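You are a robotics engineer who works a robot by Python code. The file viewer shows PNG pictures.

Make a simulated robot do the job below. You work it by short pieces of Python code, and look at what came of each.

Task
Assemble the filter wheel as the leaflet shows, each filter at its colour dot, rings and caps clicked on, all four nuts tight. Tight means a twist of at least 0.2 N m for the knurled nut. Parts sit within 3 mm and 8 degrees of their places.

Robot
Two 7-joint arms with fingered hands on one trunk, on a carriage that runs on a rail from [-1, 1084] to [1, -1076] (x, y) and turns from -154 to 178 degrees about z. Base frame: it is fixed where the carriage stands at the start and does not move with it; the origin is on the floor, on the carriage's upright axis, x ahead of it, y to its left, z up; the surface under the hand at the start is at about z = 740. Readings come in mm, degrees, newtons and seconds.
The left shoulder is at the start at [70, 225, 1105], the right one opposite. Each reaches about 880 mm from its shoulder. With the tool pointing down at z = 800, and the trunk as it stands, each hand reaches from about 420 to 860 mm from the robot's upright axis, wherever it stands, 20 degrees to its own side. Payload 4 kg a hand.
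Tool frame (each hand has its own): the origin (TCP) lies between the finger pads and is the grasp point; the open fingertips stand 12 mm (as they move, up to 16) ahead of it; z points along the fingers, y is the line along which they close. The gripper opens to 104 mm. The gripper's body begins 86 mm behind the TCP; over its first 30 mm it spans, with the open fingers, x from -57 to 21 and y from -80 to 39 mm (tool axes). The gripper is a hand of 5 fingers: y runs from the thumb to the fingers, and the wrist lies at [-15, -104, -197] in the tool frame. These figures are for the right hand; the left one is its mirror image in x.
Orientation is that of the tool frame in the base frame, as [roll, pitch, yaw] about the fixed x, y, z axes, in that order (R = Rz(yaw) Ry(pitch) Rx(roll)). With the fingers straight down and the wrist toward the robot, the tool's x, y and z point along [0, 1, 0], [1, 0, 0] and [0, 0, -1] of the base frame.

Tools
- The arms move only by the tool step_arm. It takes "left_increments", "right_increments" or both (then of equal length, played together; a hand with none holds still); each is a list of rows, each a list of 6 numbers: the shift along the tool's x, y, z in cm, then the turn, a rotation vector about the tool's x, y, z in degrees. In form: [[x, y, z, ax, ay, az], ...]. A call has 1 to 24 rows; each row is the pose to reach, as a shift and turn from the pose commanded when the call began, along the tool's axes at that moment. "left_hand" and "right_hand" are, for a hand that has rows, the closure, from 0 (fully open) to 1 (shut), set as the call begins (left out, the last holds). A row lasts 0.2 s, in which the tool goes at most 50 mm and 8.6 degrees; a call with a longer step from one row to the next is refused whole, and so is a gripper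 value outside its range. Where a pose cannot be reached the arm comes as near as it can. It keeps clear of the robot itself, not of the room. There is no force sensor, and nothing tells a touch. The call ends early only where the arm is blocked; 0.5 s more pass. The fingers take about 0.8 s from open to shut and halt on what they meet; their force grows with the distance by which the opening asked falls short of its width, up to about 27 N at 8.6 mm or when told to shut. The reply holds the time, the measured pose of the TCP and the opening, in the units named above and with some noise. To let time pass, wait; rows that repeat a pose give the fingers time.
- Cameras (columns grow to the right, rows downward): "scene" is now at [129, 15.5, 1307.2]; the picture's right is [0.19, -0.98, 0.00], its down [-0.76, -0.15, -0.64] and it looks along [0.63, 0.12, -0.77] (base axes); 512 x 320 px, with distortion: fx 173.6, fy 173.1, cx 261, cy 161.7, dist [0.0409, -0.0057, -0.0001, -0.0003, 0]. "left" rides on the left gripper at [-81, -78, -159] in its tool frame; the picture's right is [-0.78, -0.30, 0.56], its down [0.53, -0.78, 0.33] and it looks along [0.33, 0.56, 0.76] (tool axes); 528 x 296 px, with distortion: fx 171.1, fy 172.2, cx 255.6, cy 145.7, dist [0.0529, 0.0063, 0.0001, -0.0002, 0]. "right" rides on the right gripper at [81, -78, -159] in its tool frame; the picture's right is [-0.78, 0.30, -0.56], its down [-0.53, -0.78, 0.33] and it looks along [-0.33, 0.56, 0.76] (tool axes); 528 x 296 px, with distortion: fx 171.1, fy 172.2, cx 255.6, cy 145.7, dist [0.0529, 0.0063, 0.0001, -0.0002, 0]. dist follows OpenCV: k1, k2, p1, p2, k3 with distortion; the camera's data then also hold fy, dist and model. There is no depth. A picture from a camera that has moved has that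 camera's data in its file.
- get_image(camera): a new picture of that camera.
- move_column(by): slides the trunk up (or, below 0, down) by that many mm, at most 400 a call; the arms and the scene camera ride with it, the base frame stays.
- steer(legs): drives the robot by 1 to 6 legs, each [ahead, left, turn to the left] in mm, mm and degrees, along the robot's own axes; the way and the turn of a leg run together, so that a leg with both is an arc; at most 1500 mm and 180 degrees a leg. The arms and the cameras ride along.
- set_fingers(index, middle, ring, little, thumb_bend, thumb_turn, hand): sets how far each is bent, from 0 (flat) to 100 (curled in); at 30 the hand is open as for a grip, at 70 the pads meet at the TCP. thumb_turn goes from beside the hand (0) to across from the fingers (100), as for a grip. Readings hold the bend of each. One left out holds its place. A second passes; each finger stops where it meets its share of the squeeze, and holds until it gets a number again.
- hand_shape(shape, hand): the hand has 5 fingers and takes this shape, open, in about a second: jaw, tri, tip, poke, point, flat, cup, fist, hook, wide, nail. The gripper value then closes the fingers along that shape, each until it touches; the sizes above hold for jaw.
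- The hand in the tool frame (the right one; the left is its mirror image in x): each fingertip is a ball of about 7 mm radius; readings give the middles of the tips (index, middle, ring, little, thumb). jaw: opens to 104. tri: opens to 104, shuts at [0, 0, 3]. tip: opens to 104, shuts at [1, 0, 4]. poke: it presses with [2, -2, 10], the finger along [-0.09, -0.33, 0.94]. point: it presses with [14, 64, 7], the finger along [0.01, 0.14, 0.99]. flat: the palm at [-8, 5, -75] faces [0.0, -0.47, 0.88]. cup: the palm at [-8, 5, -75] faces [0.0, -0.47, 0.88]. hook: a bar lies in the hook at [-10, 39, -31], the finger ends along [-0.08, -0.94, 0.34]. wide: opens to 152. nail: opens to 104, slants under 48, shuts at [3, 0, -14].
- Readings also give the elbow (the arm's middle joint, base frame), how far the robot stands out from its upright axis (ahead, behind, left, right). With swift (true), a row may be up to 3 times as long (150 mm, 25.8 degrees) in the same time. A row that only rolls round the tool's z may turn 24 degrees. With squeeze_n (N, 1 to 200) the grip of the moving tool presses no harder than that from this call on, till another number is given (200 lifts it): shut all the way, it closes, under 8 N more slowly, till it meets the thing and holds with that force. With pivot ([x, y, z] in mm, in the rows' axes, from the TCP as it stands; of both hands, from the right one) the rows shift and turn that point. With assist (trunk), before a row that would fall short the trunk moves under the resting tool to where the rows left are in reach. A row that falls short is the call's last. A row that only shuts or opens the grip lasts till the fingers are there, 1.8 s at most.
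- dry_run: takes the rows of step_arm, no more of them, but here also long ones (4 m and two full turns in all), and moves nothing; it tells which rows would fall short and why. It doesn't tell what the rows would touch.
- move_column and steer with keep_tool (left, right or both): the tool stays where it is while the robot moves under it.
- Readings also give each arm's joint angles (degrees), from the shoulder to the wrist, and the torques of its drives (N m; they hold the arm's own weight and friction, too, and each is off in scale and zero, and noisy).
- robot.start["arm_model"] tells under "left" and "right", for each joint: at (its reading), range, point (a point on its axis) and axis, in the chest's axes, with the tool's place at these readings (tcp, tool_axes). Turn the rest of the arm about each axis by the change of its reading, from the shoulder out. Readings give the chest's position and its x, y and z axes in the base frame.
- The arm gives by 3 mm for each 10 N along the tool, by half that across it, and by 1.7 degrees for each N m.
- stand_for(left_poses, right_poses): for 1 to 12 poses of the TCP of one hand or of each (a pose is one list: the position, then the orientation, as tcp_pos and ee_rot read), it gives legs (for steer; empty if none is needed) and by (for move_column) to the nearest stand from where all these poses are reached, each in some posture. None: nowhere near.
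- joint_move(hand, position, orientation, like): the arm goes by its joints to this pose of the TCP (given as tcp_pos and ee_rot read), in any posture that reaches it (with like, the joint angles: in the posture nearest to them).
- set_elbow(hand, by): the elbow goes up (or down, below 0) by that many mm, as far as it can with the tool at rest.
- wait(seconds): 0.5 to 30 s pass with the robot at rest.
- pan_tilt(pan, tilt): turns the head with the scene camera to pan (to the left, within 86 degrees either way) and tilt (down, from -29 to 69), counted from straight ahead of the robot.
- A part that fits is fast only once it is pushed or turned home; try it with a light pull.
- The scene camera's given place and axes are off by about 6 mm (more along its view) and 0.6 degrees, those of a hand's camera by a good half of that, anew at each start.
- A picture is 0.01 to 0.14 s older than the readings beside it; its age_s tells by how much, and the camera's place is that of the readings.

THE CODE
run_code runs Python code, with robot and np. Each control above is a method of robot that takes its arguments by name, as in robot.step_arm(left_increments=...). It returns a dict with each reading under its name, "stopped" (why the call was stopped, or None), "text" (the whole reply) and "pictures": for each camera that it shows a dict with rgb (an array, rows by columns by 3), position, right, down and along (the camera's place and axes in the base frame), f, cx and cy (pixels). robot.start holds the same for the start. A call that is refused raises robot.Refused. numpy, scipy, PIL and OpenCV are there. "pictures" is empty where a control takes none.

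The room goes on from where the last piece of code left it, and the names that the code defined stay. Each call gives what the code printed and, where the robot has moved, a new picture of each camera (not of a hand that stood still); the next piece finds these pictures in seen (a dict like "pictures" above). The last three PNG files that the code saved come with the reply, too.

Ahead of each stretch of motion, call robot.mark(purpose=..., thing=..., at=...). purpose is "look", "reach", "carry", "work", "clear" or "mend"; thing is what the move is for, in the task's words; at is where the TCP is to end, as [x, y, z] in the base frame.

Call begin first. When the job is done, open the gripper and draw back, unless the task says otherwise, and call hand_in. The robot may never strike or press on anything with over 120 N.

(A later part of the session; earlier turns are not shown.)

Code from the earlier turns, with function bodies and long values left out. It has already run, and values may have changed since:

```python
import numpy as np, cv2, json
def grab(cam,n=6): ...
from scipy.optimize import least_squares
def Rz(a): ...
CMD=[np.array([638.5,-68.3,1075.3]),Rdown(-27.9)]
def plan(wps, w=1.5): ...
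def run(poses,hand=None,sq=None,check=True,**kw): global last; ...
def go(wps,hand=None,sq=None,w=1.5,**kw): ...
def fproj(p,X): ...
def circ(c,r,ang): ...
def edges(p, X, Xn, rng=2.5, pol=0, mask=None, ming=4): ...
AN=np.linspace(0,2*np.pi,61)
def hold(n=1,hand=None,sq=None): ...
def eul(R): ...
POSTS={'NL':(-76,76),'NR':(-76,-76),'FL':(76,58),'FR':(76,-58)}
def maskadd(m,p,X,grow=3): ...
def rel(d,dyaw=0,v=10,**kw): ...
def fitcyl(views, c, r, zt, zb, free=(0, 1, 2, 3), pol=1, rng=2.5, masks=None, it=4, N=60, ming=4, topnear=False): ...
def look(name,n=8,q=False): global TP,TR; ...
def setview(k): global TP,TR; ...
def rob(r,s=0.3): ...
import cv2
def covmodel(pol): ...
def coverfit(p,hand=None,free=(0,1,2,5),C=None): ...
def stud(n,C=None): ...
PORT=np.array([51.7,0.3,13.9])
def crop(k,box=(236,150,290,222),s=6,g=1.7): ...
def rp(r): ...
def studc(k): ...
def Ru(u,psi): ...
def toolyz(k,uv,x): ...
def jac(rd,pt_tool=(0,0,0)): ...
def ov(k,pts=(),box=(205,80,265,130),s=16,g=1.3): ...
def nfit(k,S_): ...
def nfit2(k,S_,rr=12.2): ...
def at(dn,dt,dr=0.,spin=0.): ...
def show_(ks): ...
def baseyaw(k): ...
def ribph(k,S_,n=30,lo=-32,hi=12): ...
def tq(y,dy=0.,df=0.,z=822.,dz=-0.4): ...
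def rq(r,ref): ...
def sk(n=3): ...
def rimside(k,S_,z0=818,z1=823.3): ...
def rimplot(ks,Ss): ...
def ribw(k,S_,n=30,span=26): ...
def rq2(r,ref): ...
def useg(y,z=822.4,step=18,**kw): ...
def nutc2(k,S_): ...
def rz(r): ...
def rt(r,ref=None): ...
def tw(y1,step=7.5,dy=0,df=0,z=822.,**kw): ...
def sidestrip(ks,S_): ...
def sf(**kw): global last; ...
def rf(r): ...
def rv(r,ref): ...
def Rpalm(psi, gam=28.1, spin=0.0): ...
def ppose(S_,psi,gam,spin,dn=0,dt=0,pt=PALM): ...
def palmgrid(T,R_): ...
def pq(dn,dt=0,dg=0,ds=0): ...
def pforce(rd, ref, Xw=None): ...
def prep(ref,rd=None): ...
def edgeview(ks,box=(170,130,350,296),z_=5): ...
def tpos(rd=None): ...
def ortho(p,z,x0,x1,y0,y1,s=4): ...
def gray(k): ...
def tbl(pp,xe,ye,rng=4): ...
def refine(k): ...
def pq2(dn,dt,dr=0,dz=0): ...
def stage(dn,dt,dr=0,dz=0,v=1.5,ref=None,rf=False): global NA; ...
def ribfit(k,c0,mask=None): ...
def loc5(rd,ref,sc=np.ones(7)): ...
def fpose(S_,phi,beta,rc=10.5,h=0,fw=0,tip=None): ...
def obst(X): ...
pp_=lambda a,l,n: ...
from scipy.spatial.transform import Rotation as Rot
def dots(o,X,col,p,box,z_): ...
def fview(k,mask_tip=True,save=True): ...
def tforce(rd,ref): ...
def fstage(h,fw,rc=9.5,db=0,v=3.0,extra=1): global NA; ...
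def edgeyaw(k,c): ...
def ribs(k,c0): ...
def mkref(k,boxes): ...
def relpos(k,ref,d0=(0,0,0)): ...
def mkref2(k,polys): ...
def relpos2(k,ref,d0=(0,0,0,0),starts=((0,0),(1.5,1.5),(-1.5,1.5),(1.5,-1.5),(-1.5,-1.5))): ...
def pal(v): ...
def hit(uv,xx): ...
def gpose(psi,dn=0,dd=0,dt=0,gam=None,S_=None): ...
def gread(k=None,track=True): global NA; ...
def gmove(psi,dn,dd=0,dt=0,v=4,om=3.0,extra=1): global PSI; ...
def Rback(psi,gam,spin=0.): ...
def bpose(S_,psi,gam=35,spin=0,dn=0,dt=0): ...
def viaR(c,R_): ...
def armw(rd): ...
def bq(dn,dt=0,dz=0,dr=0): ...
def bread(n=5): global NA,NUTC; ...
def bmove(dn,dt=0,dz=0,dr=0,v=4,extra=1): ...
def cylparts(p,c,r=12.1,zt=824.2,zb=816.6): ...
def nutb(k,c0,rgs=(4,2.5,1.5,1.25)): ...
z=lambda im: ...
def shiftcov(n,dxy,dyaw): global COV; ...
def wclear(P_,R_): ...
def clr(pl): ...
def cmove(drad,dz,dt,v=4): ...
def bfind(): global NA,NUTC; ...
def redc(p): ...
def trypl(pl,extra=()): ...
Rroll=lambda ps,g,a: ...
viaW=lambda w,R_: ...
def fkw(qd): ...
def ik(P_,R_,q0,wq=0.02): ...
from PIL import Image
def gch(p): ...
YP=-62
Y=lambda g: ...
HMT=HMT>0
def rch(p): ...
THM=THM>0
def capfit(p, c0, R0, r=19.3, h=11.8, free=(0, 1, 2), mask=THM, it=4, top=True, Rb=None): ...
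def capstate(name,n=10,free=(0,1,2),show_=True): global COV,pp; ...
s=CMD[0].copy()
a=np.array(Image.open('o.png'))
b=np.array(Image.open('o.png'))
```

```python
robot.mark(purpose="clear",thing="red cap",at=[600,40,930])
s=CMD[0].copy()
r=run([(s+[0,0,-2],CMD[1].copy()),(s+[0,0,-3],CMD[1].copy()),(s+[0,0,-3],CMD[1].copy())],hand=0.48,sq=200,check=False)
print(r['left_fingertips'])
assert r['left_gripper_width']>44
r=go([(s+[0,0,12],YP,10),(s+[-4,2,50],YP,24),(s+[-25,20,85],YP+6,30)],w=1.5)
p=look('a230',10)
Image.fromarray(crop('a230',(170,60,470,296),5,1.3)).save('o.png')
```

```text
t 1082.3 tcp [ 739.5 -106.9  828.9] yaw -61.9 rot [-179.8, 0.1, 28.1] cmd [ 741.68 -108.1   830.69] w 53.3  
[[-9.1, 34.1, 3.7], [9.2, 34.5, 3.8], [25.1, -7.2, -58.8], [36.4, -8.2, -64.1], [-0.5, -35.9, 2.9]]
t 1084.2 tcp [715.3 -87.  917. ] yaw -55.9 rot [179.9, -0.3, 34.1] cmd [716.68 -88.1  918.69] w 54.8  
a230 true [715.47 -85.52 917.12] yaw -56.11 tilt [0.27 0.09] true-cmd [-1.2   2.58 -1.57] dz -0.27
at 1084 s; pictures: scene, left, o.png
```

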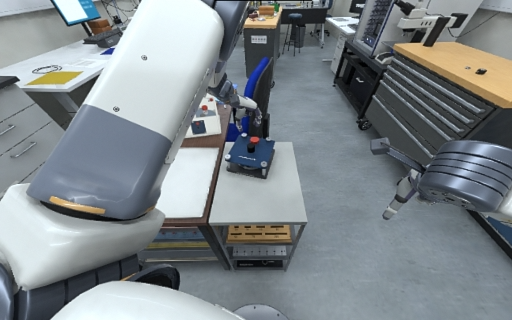

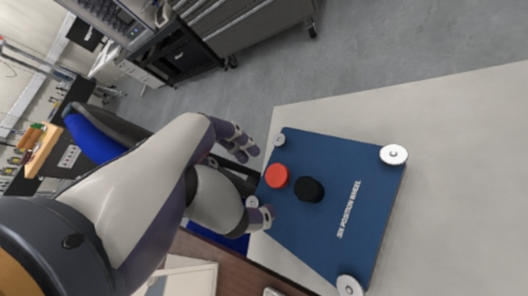

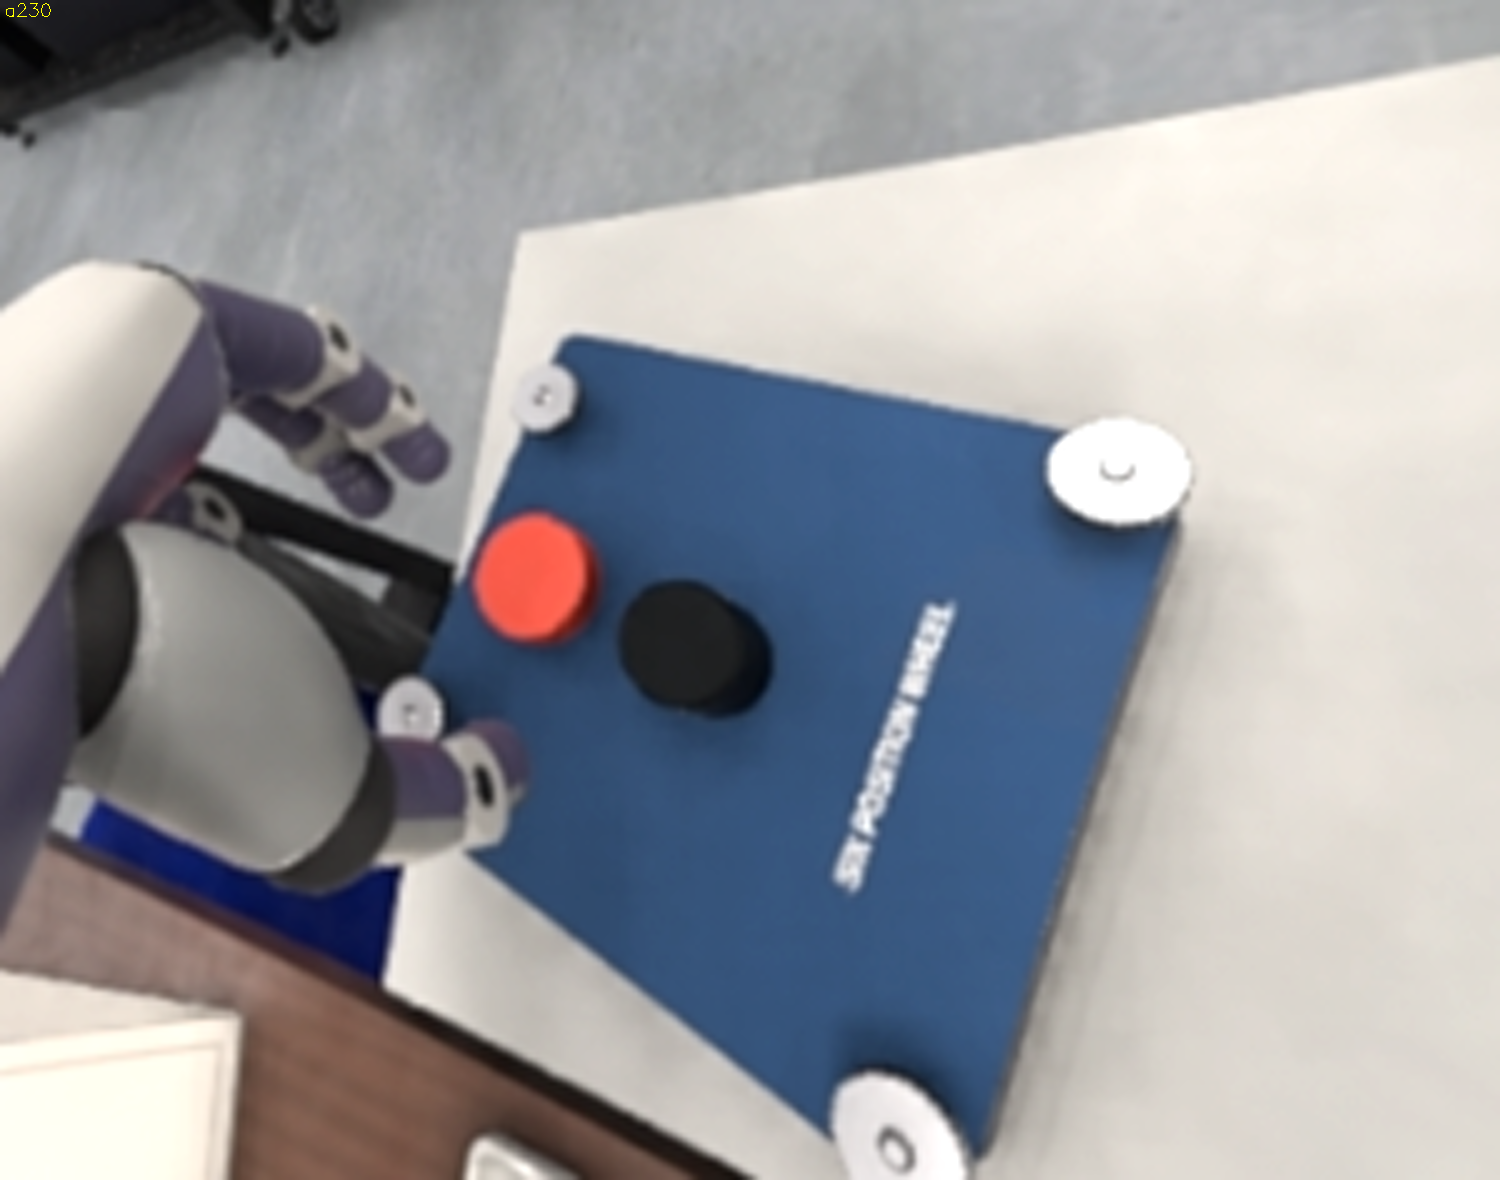

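```python
P_,R_,info,e=coverfit(p,HMT);pp=P_+R_@PORT;print(P_,eul(R_),info)
c,R,xx,info,e,X=capfit(p,pp+[0,0,3.5],np.eye(3),r=19.8,h=10.75,free=(0,1,5),mask=None);print('cap-port',c-pp,xx[5],info)
c,R,xx,info,e,X=capfit(p,pp+[0,0,3.5],np.eye(3),r=19.8,h=10.75,free=(0,1,3,4,5),mask=None);print('cap-port',c-pp,xx[3:6],info)
robot.mark(purpose="clear",thing="filter wheel",at=[530,200,920])
pl=plan([(np.array([530,200,920.]),10,42)]);print(len(pl),trypl(pl))
r=run(pl,hand=0.0)
p=look('a231',8)
g=grab('scene',12);im=np.clip(g['rgb'].astype(float)*1.1,0,255).astype(np.uint8)
Image.fromarray(im[60:250,90:330]).resize((1440,1140),Image.BICUBIC).save('s.png')
```

```text
[689.6  -92.73 812.36] [  0.     0.   -15.58] (163, 0.07)
cap-port [ 2.39 -0.89  3.5 ] 19.408916252628977 (91, 0.137)
cap-port [ 2.35 -0.9   3.5 ] [ 0.04 -0.76 19.35] (91, 0.118)
10 every row is in reach
t 1086.6 tcp [528.3 201.3 920.1] yaw 9.9 rot [-179.8, -0.3, 99.9] cmd [530. 200. 920.] w 97.9  
a231 true [529.08 200.58 920.16] yaw 9.92 tilt [0.04 0.16] true-cmd [-0.92  0.58  0.16] dz -0.15
at 1087 s; pictures: scene, left, s.png
```

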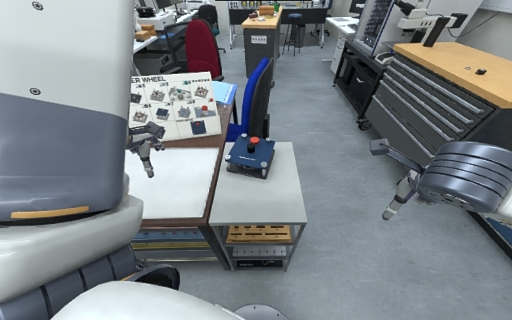

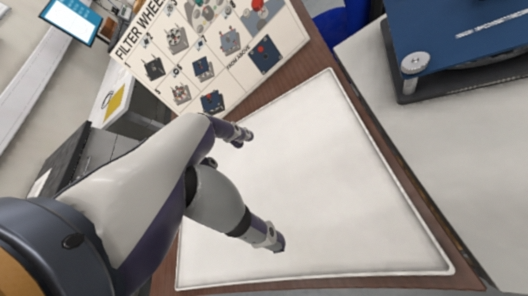

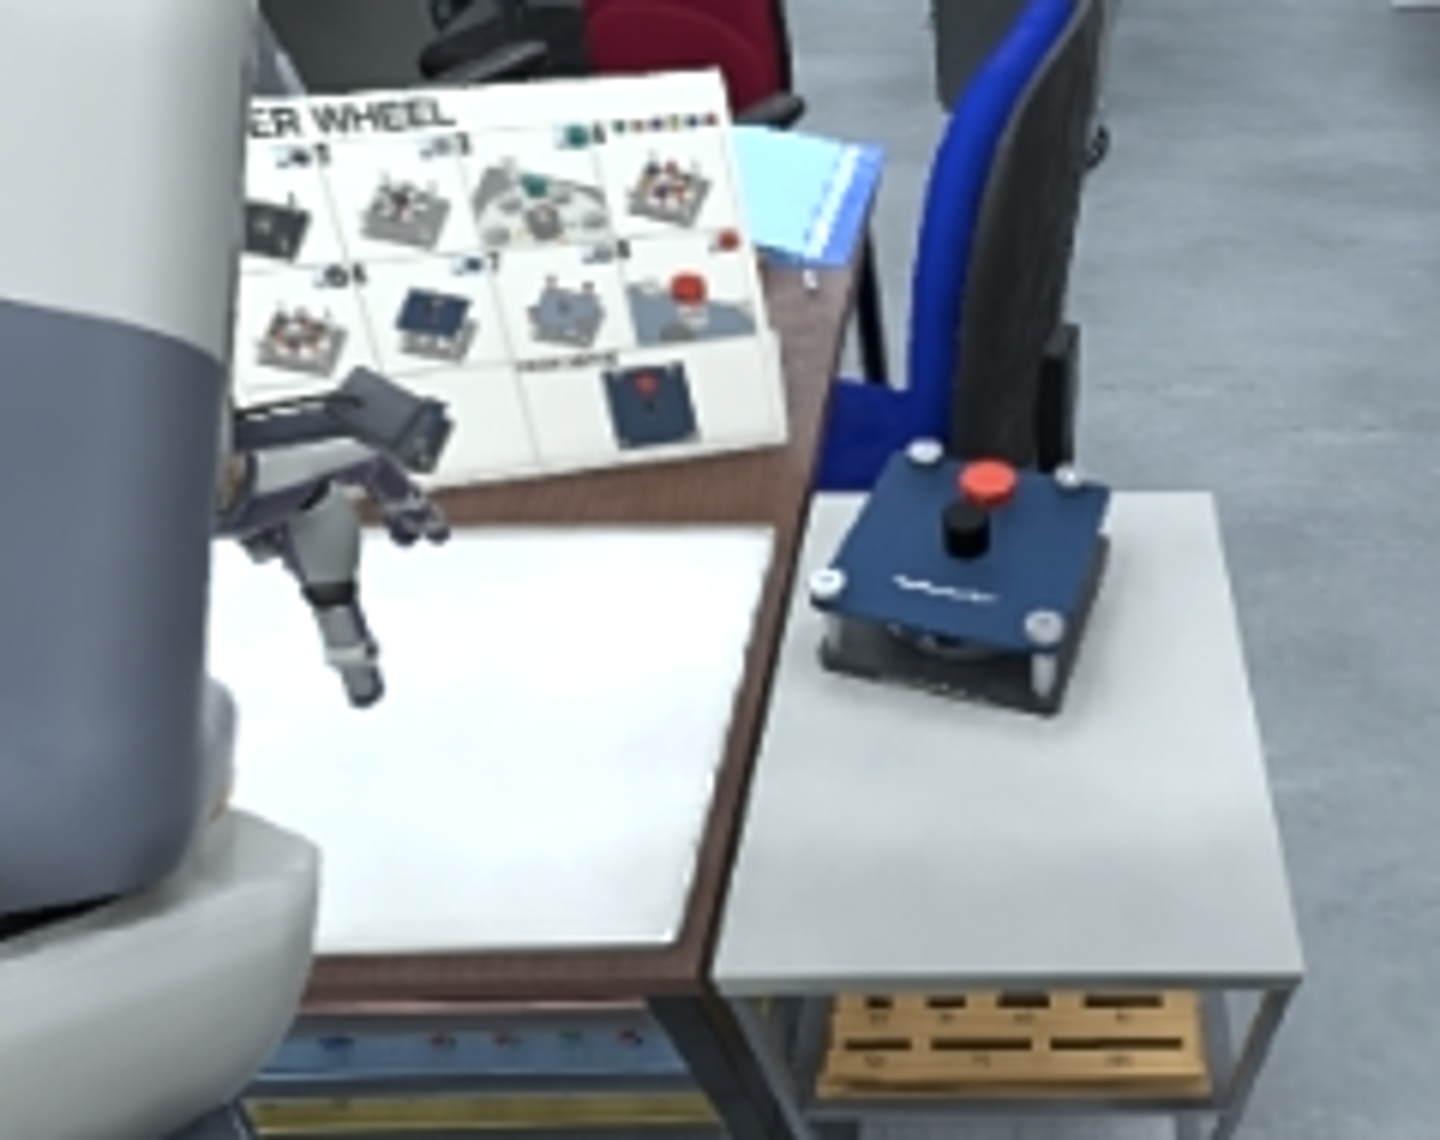

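```python
def coverfit2(p,mk,C,free=(0,1,2,3,4,5)):
    for n in POSTS:
        c=stud(n,C);mk=maskadd(mk,p,np.r_[circ(c,12.5,AN),circ(c+[0,0,18],12.5,AN)],1)
    kb=C[0]+C[1]@[-4.1,0.3,0];mk=maskadd(mk,p,np.r_[circ(kb,16.3,AN),circ(kb+[0,0,28.5],16.3,AN)],1)
    q=C[0]+C[1]@PORT;mk=maskadd(mk,p,np.r_[circ(q+[0,0,4],21,AN),circ(q-[0,0,14],20,AN)],2)
    P,R=C
    for it in range(4):
        dat=[]
        for md in covmodel(1):
            L,O,pol=md[:3];X=L@R.T+P;e,n,ok=edges(p,X,O@R.T+P,2.5 if it<2 else 1.25,pol,mk,12)
            ok&=md[3](p,X,(O-L)@R.T);ok&=(X-p['position'])@p['along']>20;dat.append((L[ok],e[ok],n[ok]))
        L,e,n=[np.concatenate([d_[i] for d_ in dat]) for i in range(3)];fr=list(free)
        def up(y):
            z=np.zeros(6);z[fr]=y;return P+z[:3],Rot.from_rotvec(np.radians(z[3:])).as_matrix()@R
        def rs(y):
            a,b=up(y);return ((fproj(p,L@b.T+a)-e)*n).sum(1)
        s=least_squares(lambda y:rob(rs(y),0.25),np.zeros(len(fr)));er=np.median(np.abs(rs(s.x)));P,R=up(s.x)
    return P,R,(len(e),round(float(er),3)),e
C0=(np.array([691.5,-93.5,811.3]),Rz(-15.5))
res_={}
for k in ('a222','a223','a227','a229','a230'):
    pk=setview(k);P_,R_,info,e=coverfit2(pk,HMT,C0,free=(0,1,2,5));q=P_+R_@PORT
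    kb=P_+R_@[-4.1,0.3,0]
    xk,ik_,_=fitcyl([pk],kb,16,kb[2]+28.5,kb[2],free=(0,1,2,3),pol=1,masks=[HMT],ming=3)
    print(k,P_,'%.2f'%eul(R_)[2],info,'knob',xk[:2]-kb[:2],xk[2].round(2),(xk[3]-kb[2]).round(1))
    if k in('a227','a229','a230'):
        c,R,xx,info,e2,X=capfit(pk,q+[0,0,3.5],np.eye(3),r=19.8,h=10.75,free=(0,1,5),mask=None if k=='a230' else THM);print('    cap-port',c-q,xx[5].round(2),info)
        c,R,xx,info,e2,X=capfit(pk,q+[0,0,3.5],np.eye(3),r=19.8,h=10.75,free=(1,2,5),mask=None if k=='a230' else THM);print('    cap-port (centred)',c-q,xx[5].round(2),info)
o=crop('a230',(240,115,420,250),8,1.3)
for q_ in e:cv2.circle(o,(int((q_[0]-240+.5)*8),int((q_[1]-115+.5)*8)),2,(255,255,0),-1)
dots(o,X,(0,255,0),pk,(240,115),8);dots(o,np.r_[circ(kb,16,AN),circ(kb+[0,0,28.5],16,AN)],(0,255,255),pk,(240,115),8)
Image.fromarray(o).save('o.png')
```

```text
a222 [690.95 -93.94 811.66] -15.55 (119, 0.078) knob [ 0.61 -0.31] 16.85 27.5
a223 [690.72 -92.67 811.67] -15.40 (107, 0.079) knob [ 0.5  -0.58] 16.75 28.4
a227 [693.92 -94.46 811.16] -15.52 (72, 0.063) knob [-0.92  0.04] 16.78 28.0
    cap-port [-1.37  0.28  3.5 ] 19.52 (68, 0.127)
    cap-port (centred) [ 0.   -0.07  1.58] 19.79 (68, 0.144)
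a229 [692.49 -92.92 811.35] -15.50 (102, 0.087) knob [ 0.47 -0.3 ] 16.7 28.6
    cap-port [ 0.06 -0.07  3.5 ] 19.46 (68, 0.125)
    cap-port (centred) [ 0.   -0.05  3.6 ] 19.45 (68, 0.125)
a230 [691.43 -93.23 812.4 ] -15.60 (104, 0.067) knob [ 0.55 -0.28] 16.75 28.0
    cap-port [ 0.54 -0.37  3.5 ] 19.41 (91, 0.137)
    cap-port (centred) [ 0.   -0.22  4.46] 19.32 (91, 0.137)
at 1087 s; pictures: o.png
```

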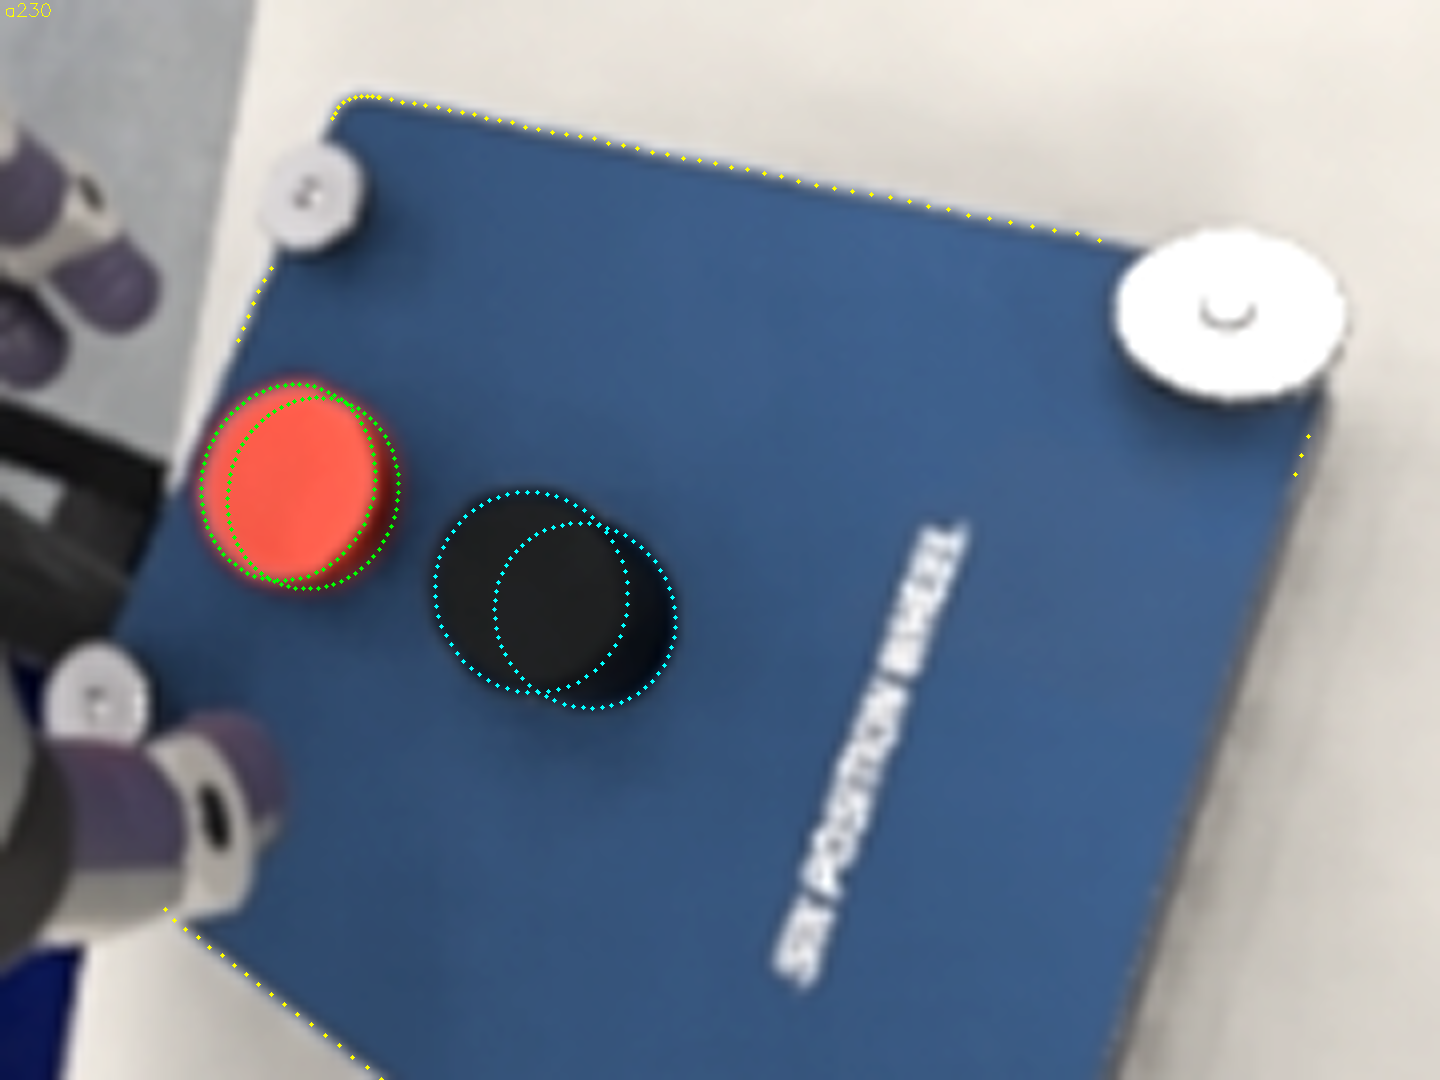

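Request:
hand_in()

```text
Handed in.
```

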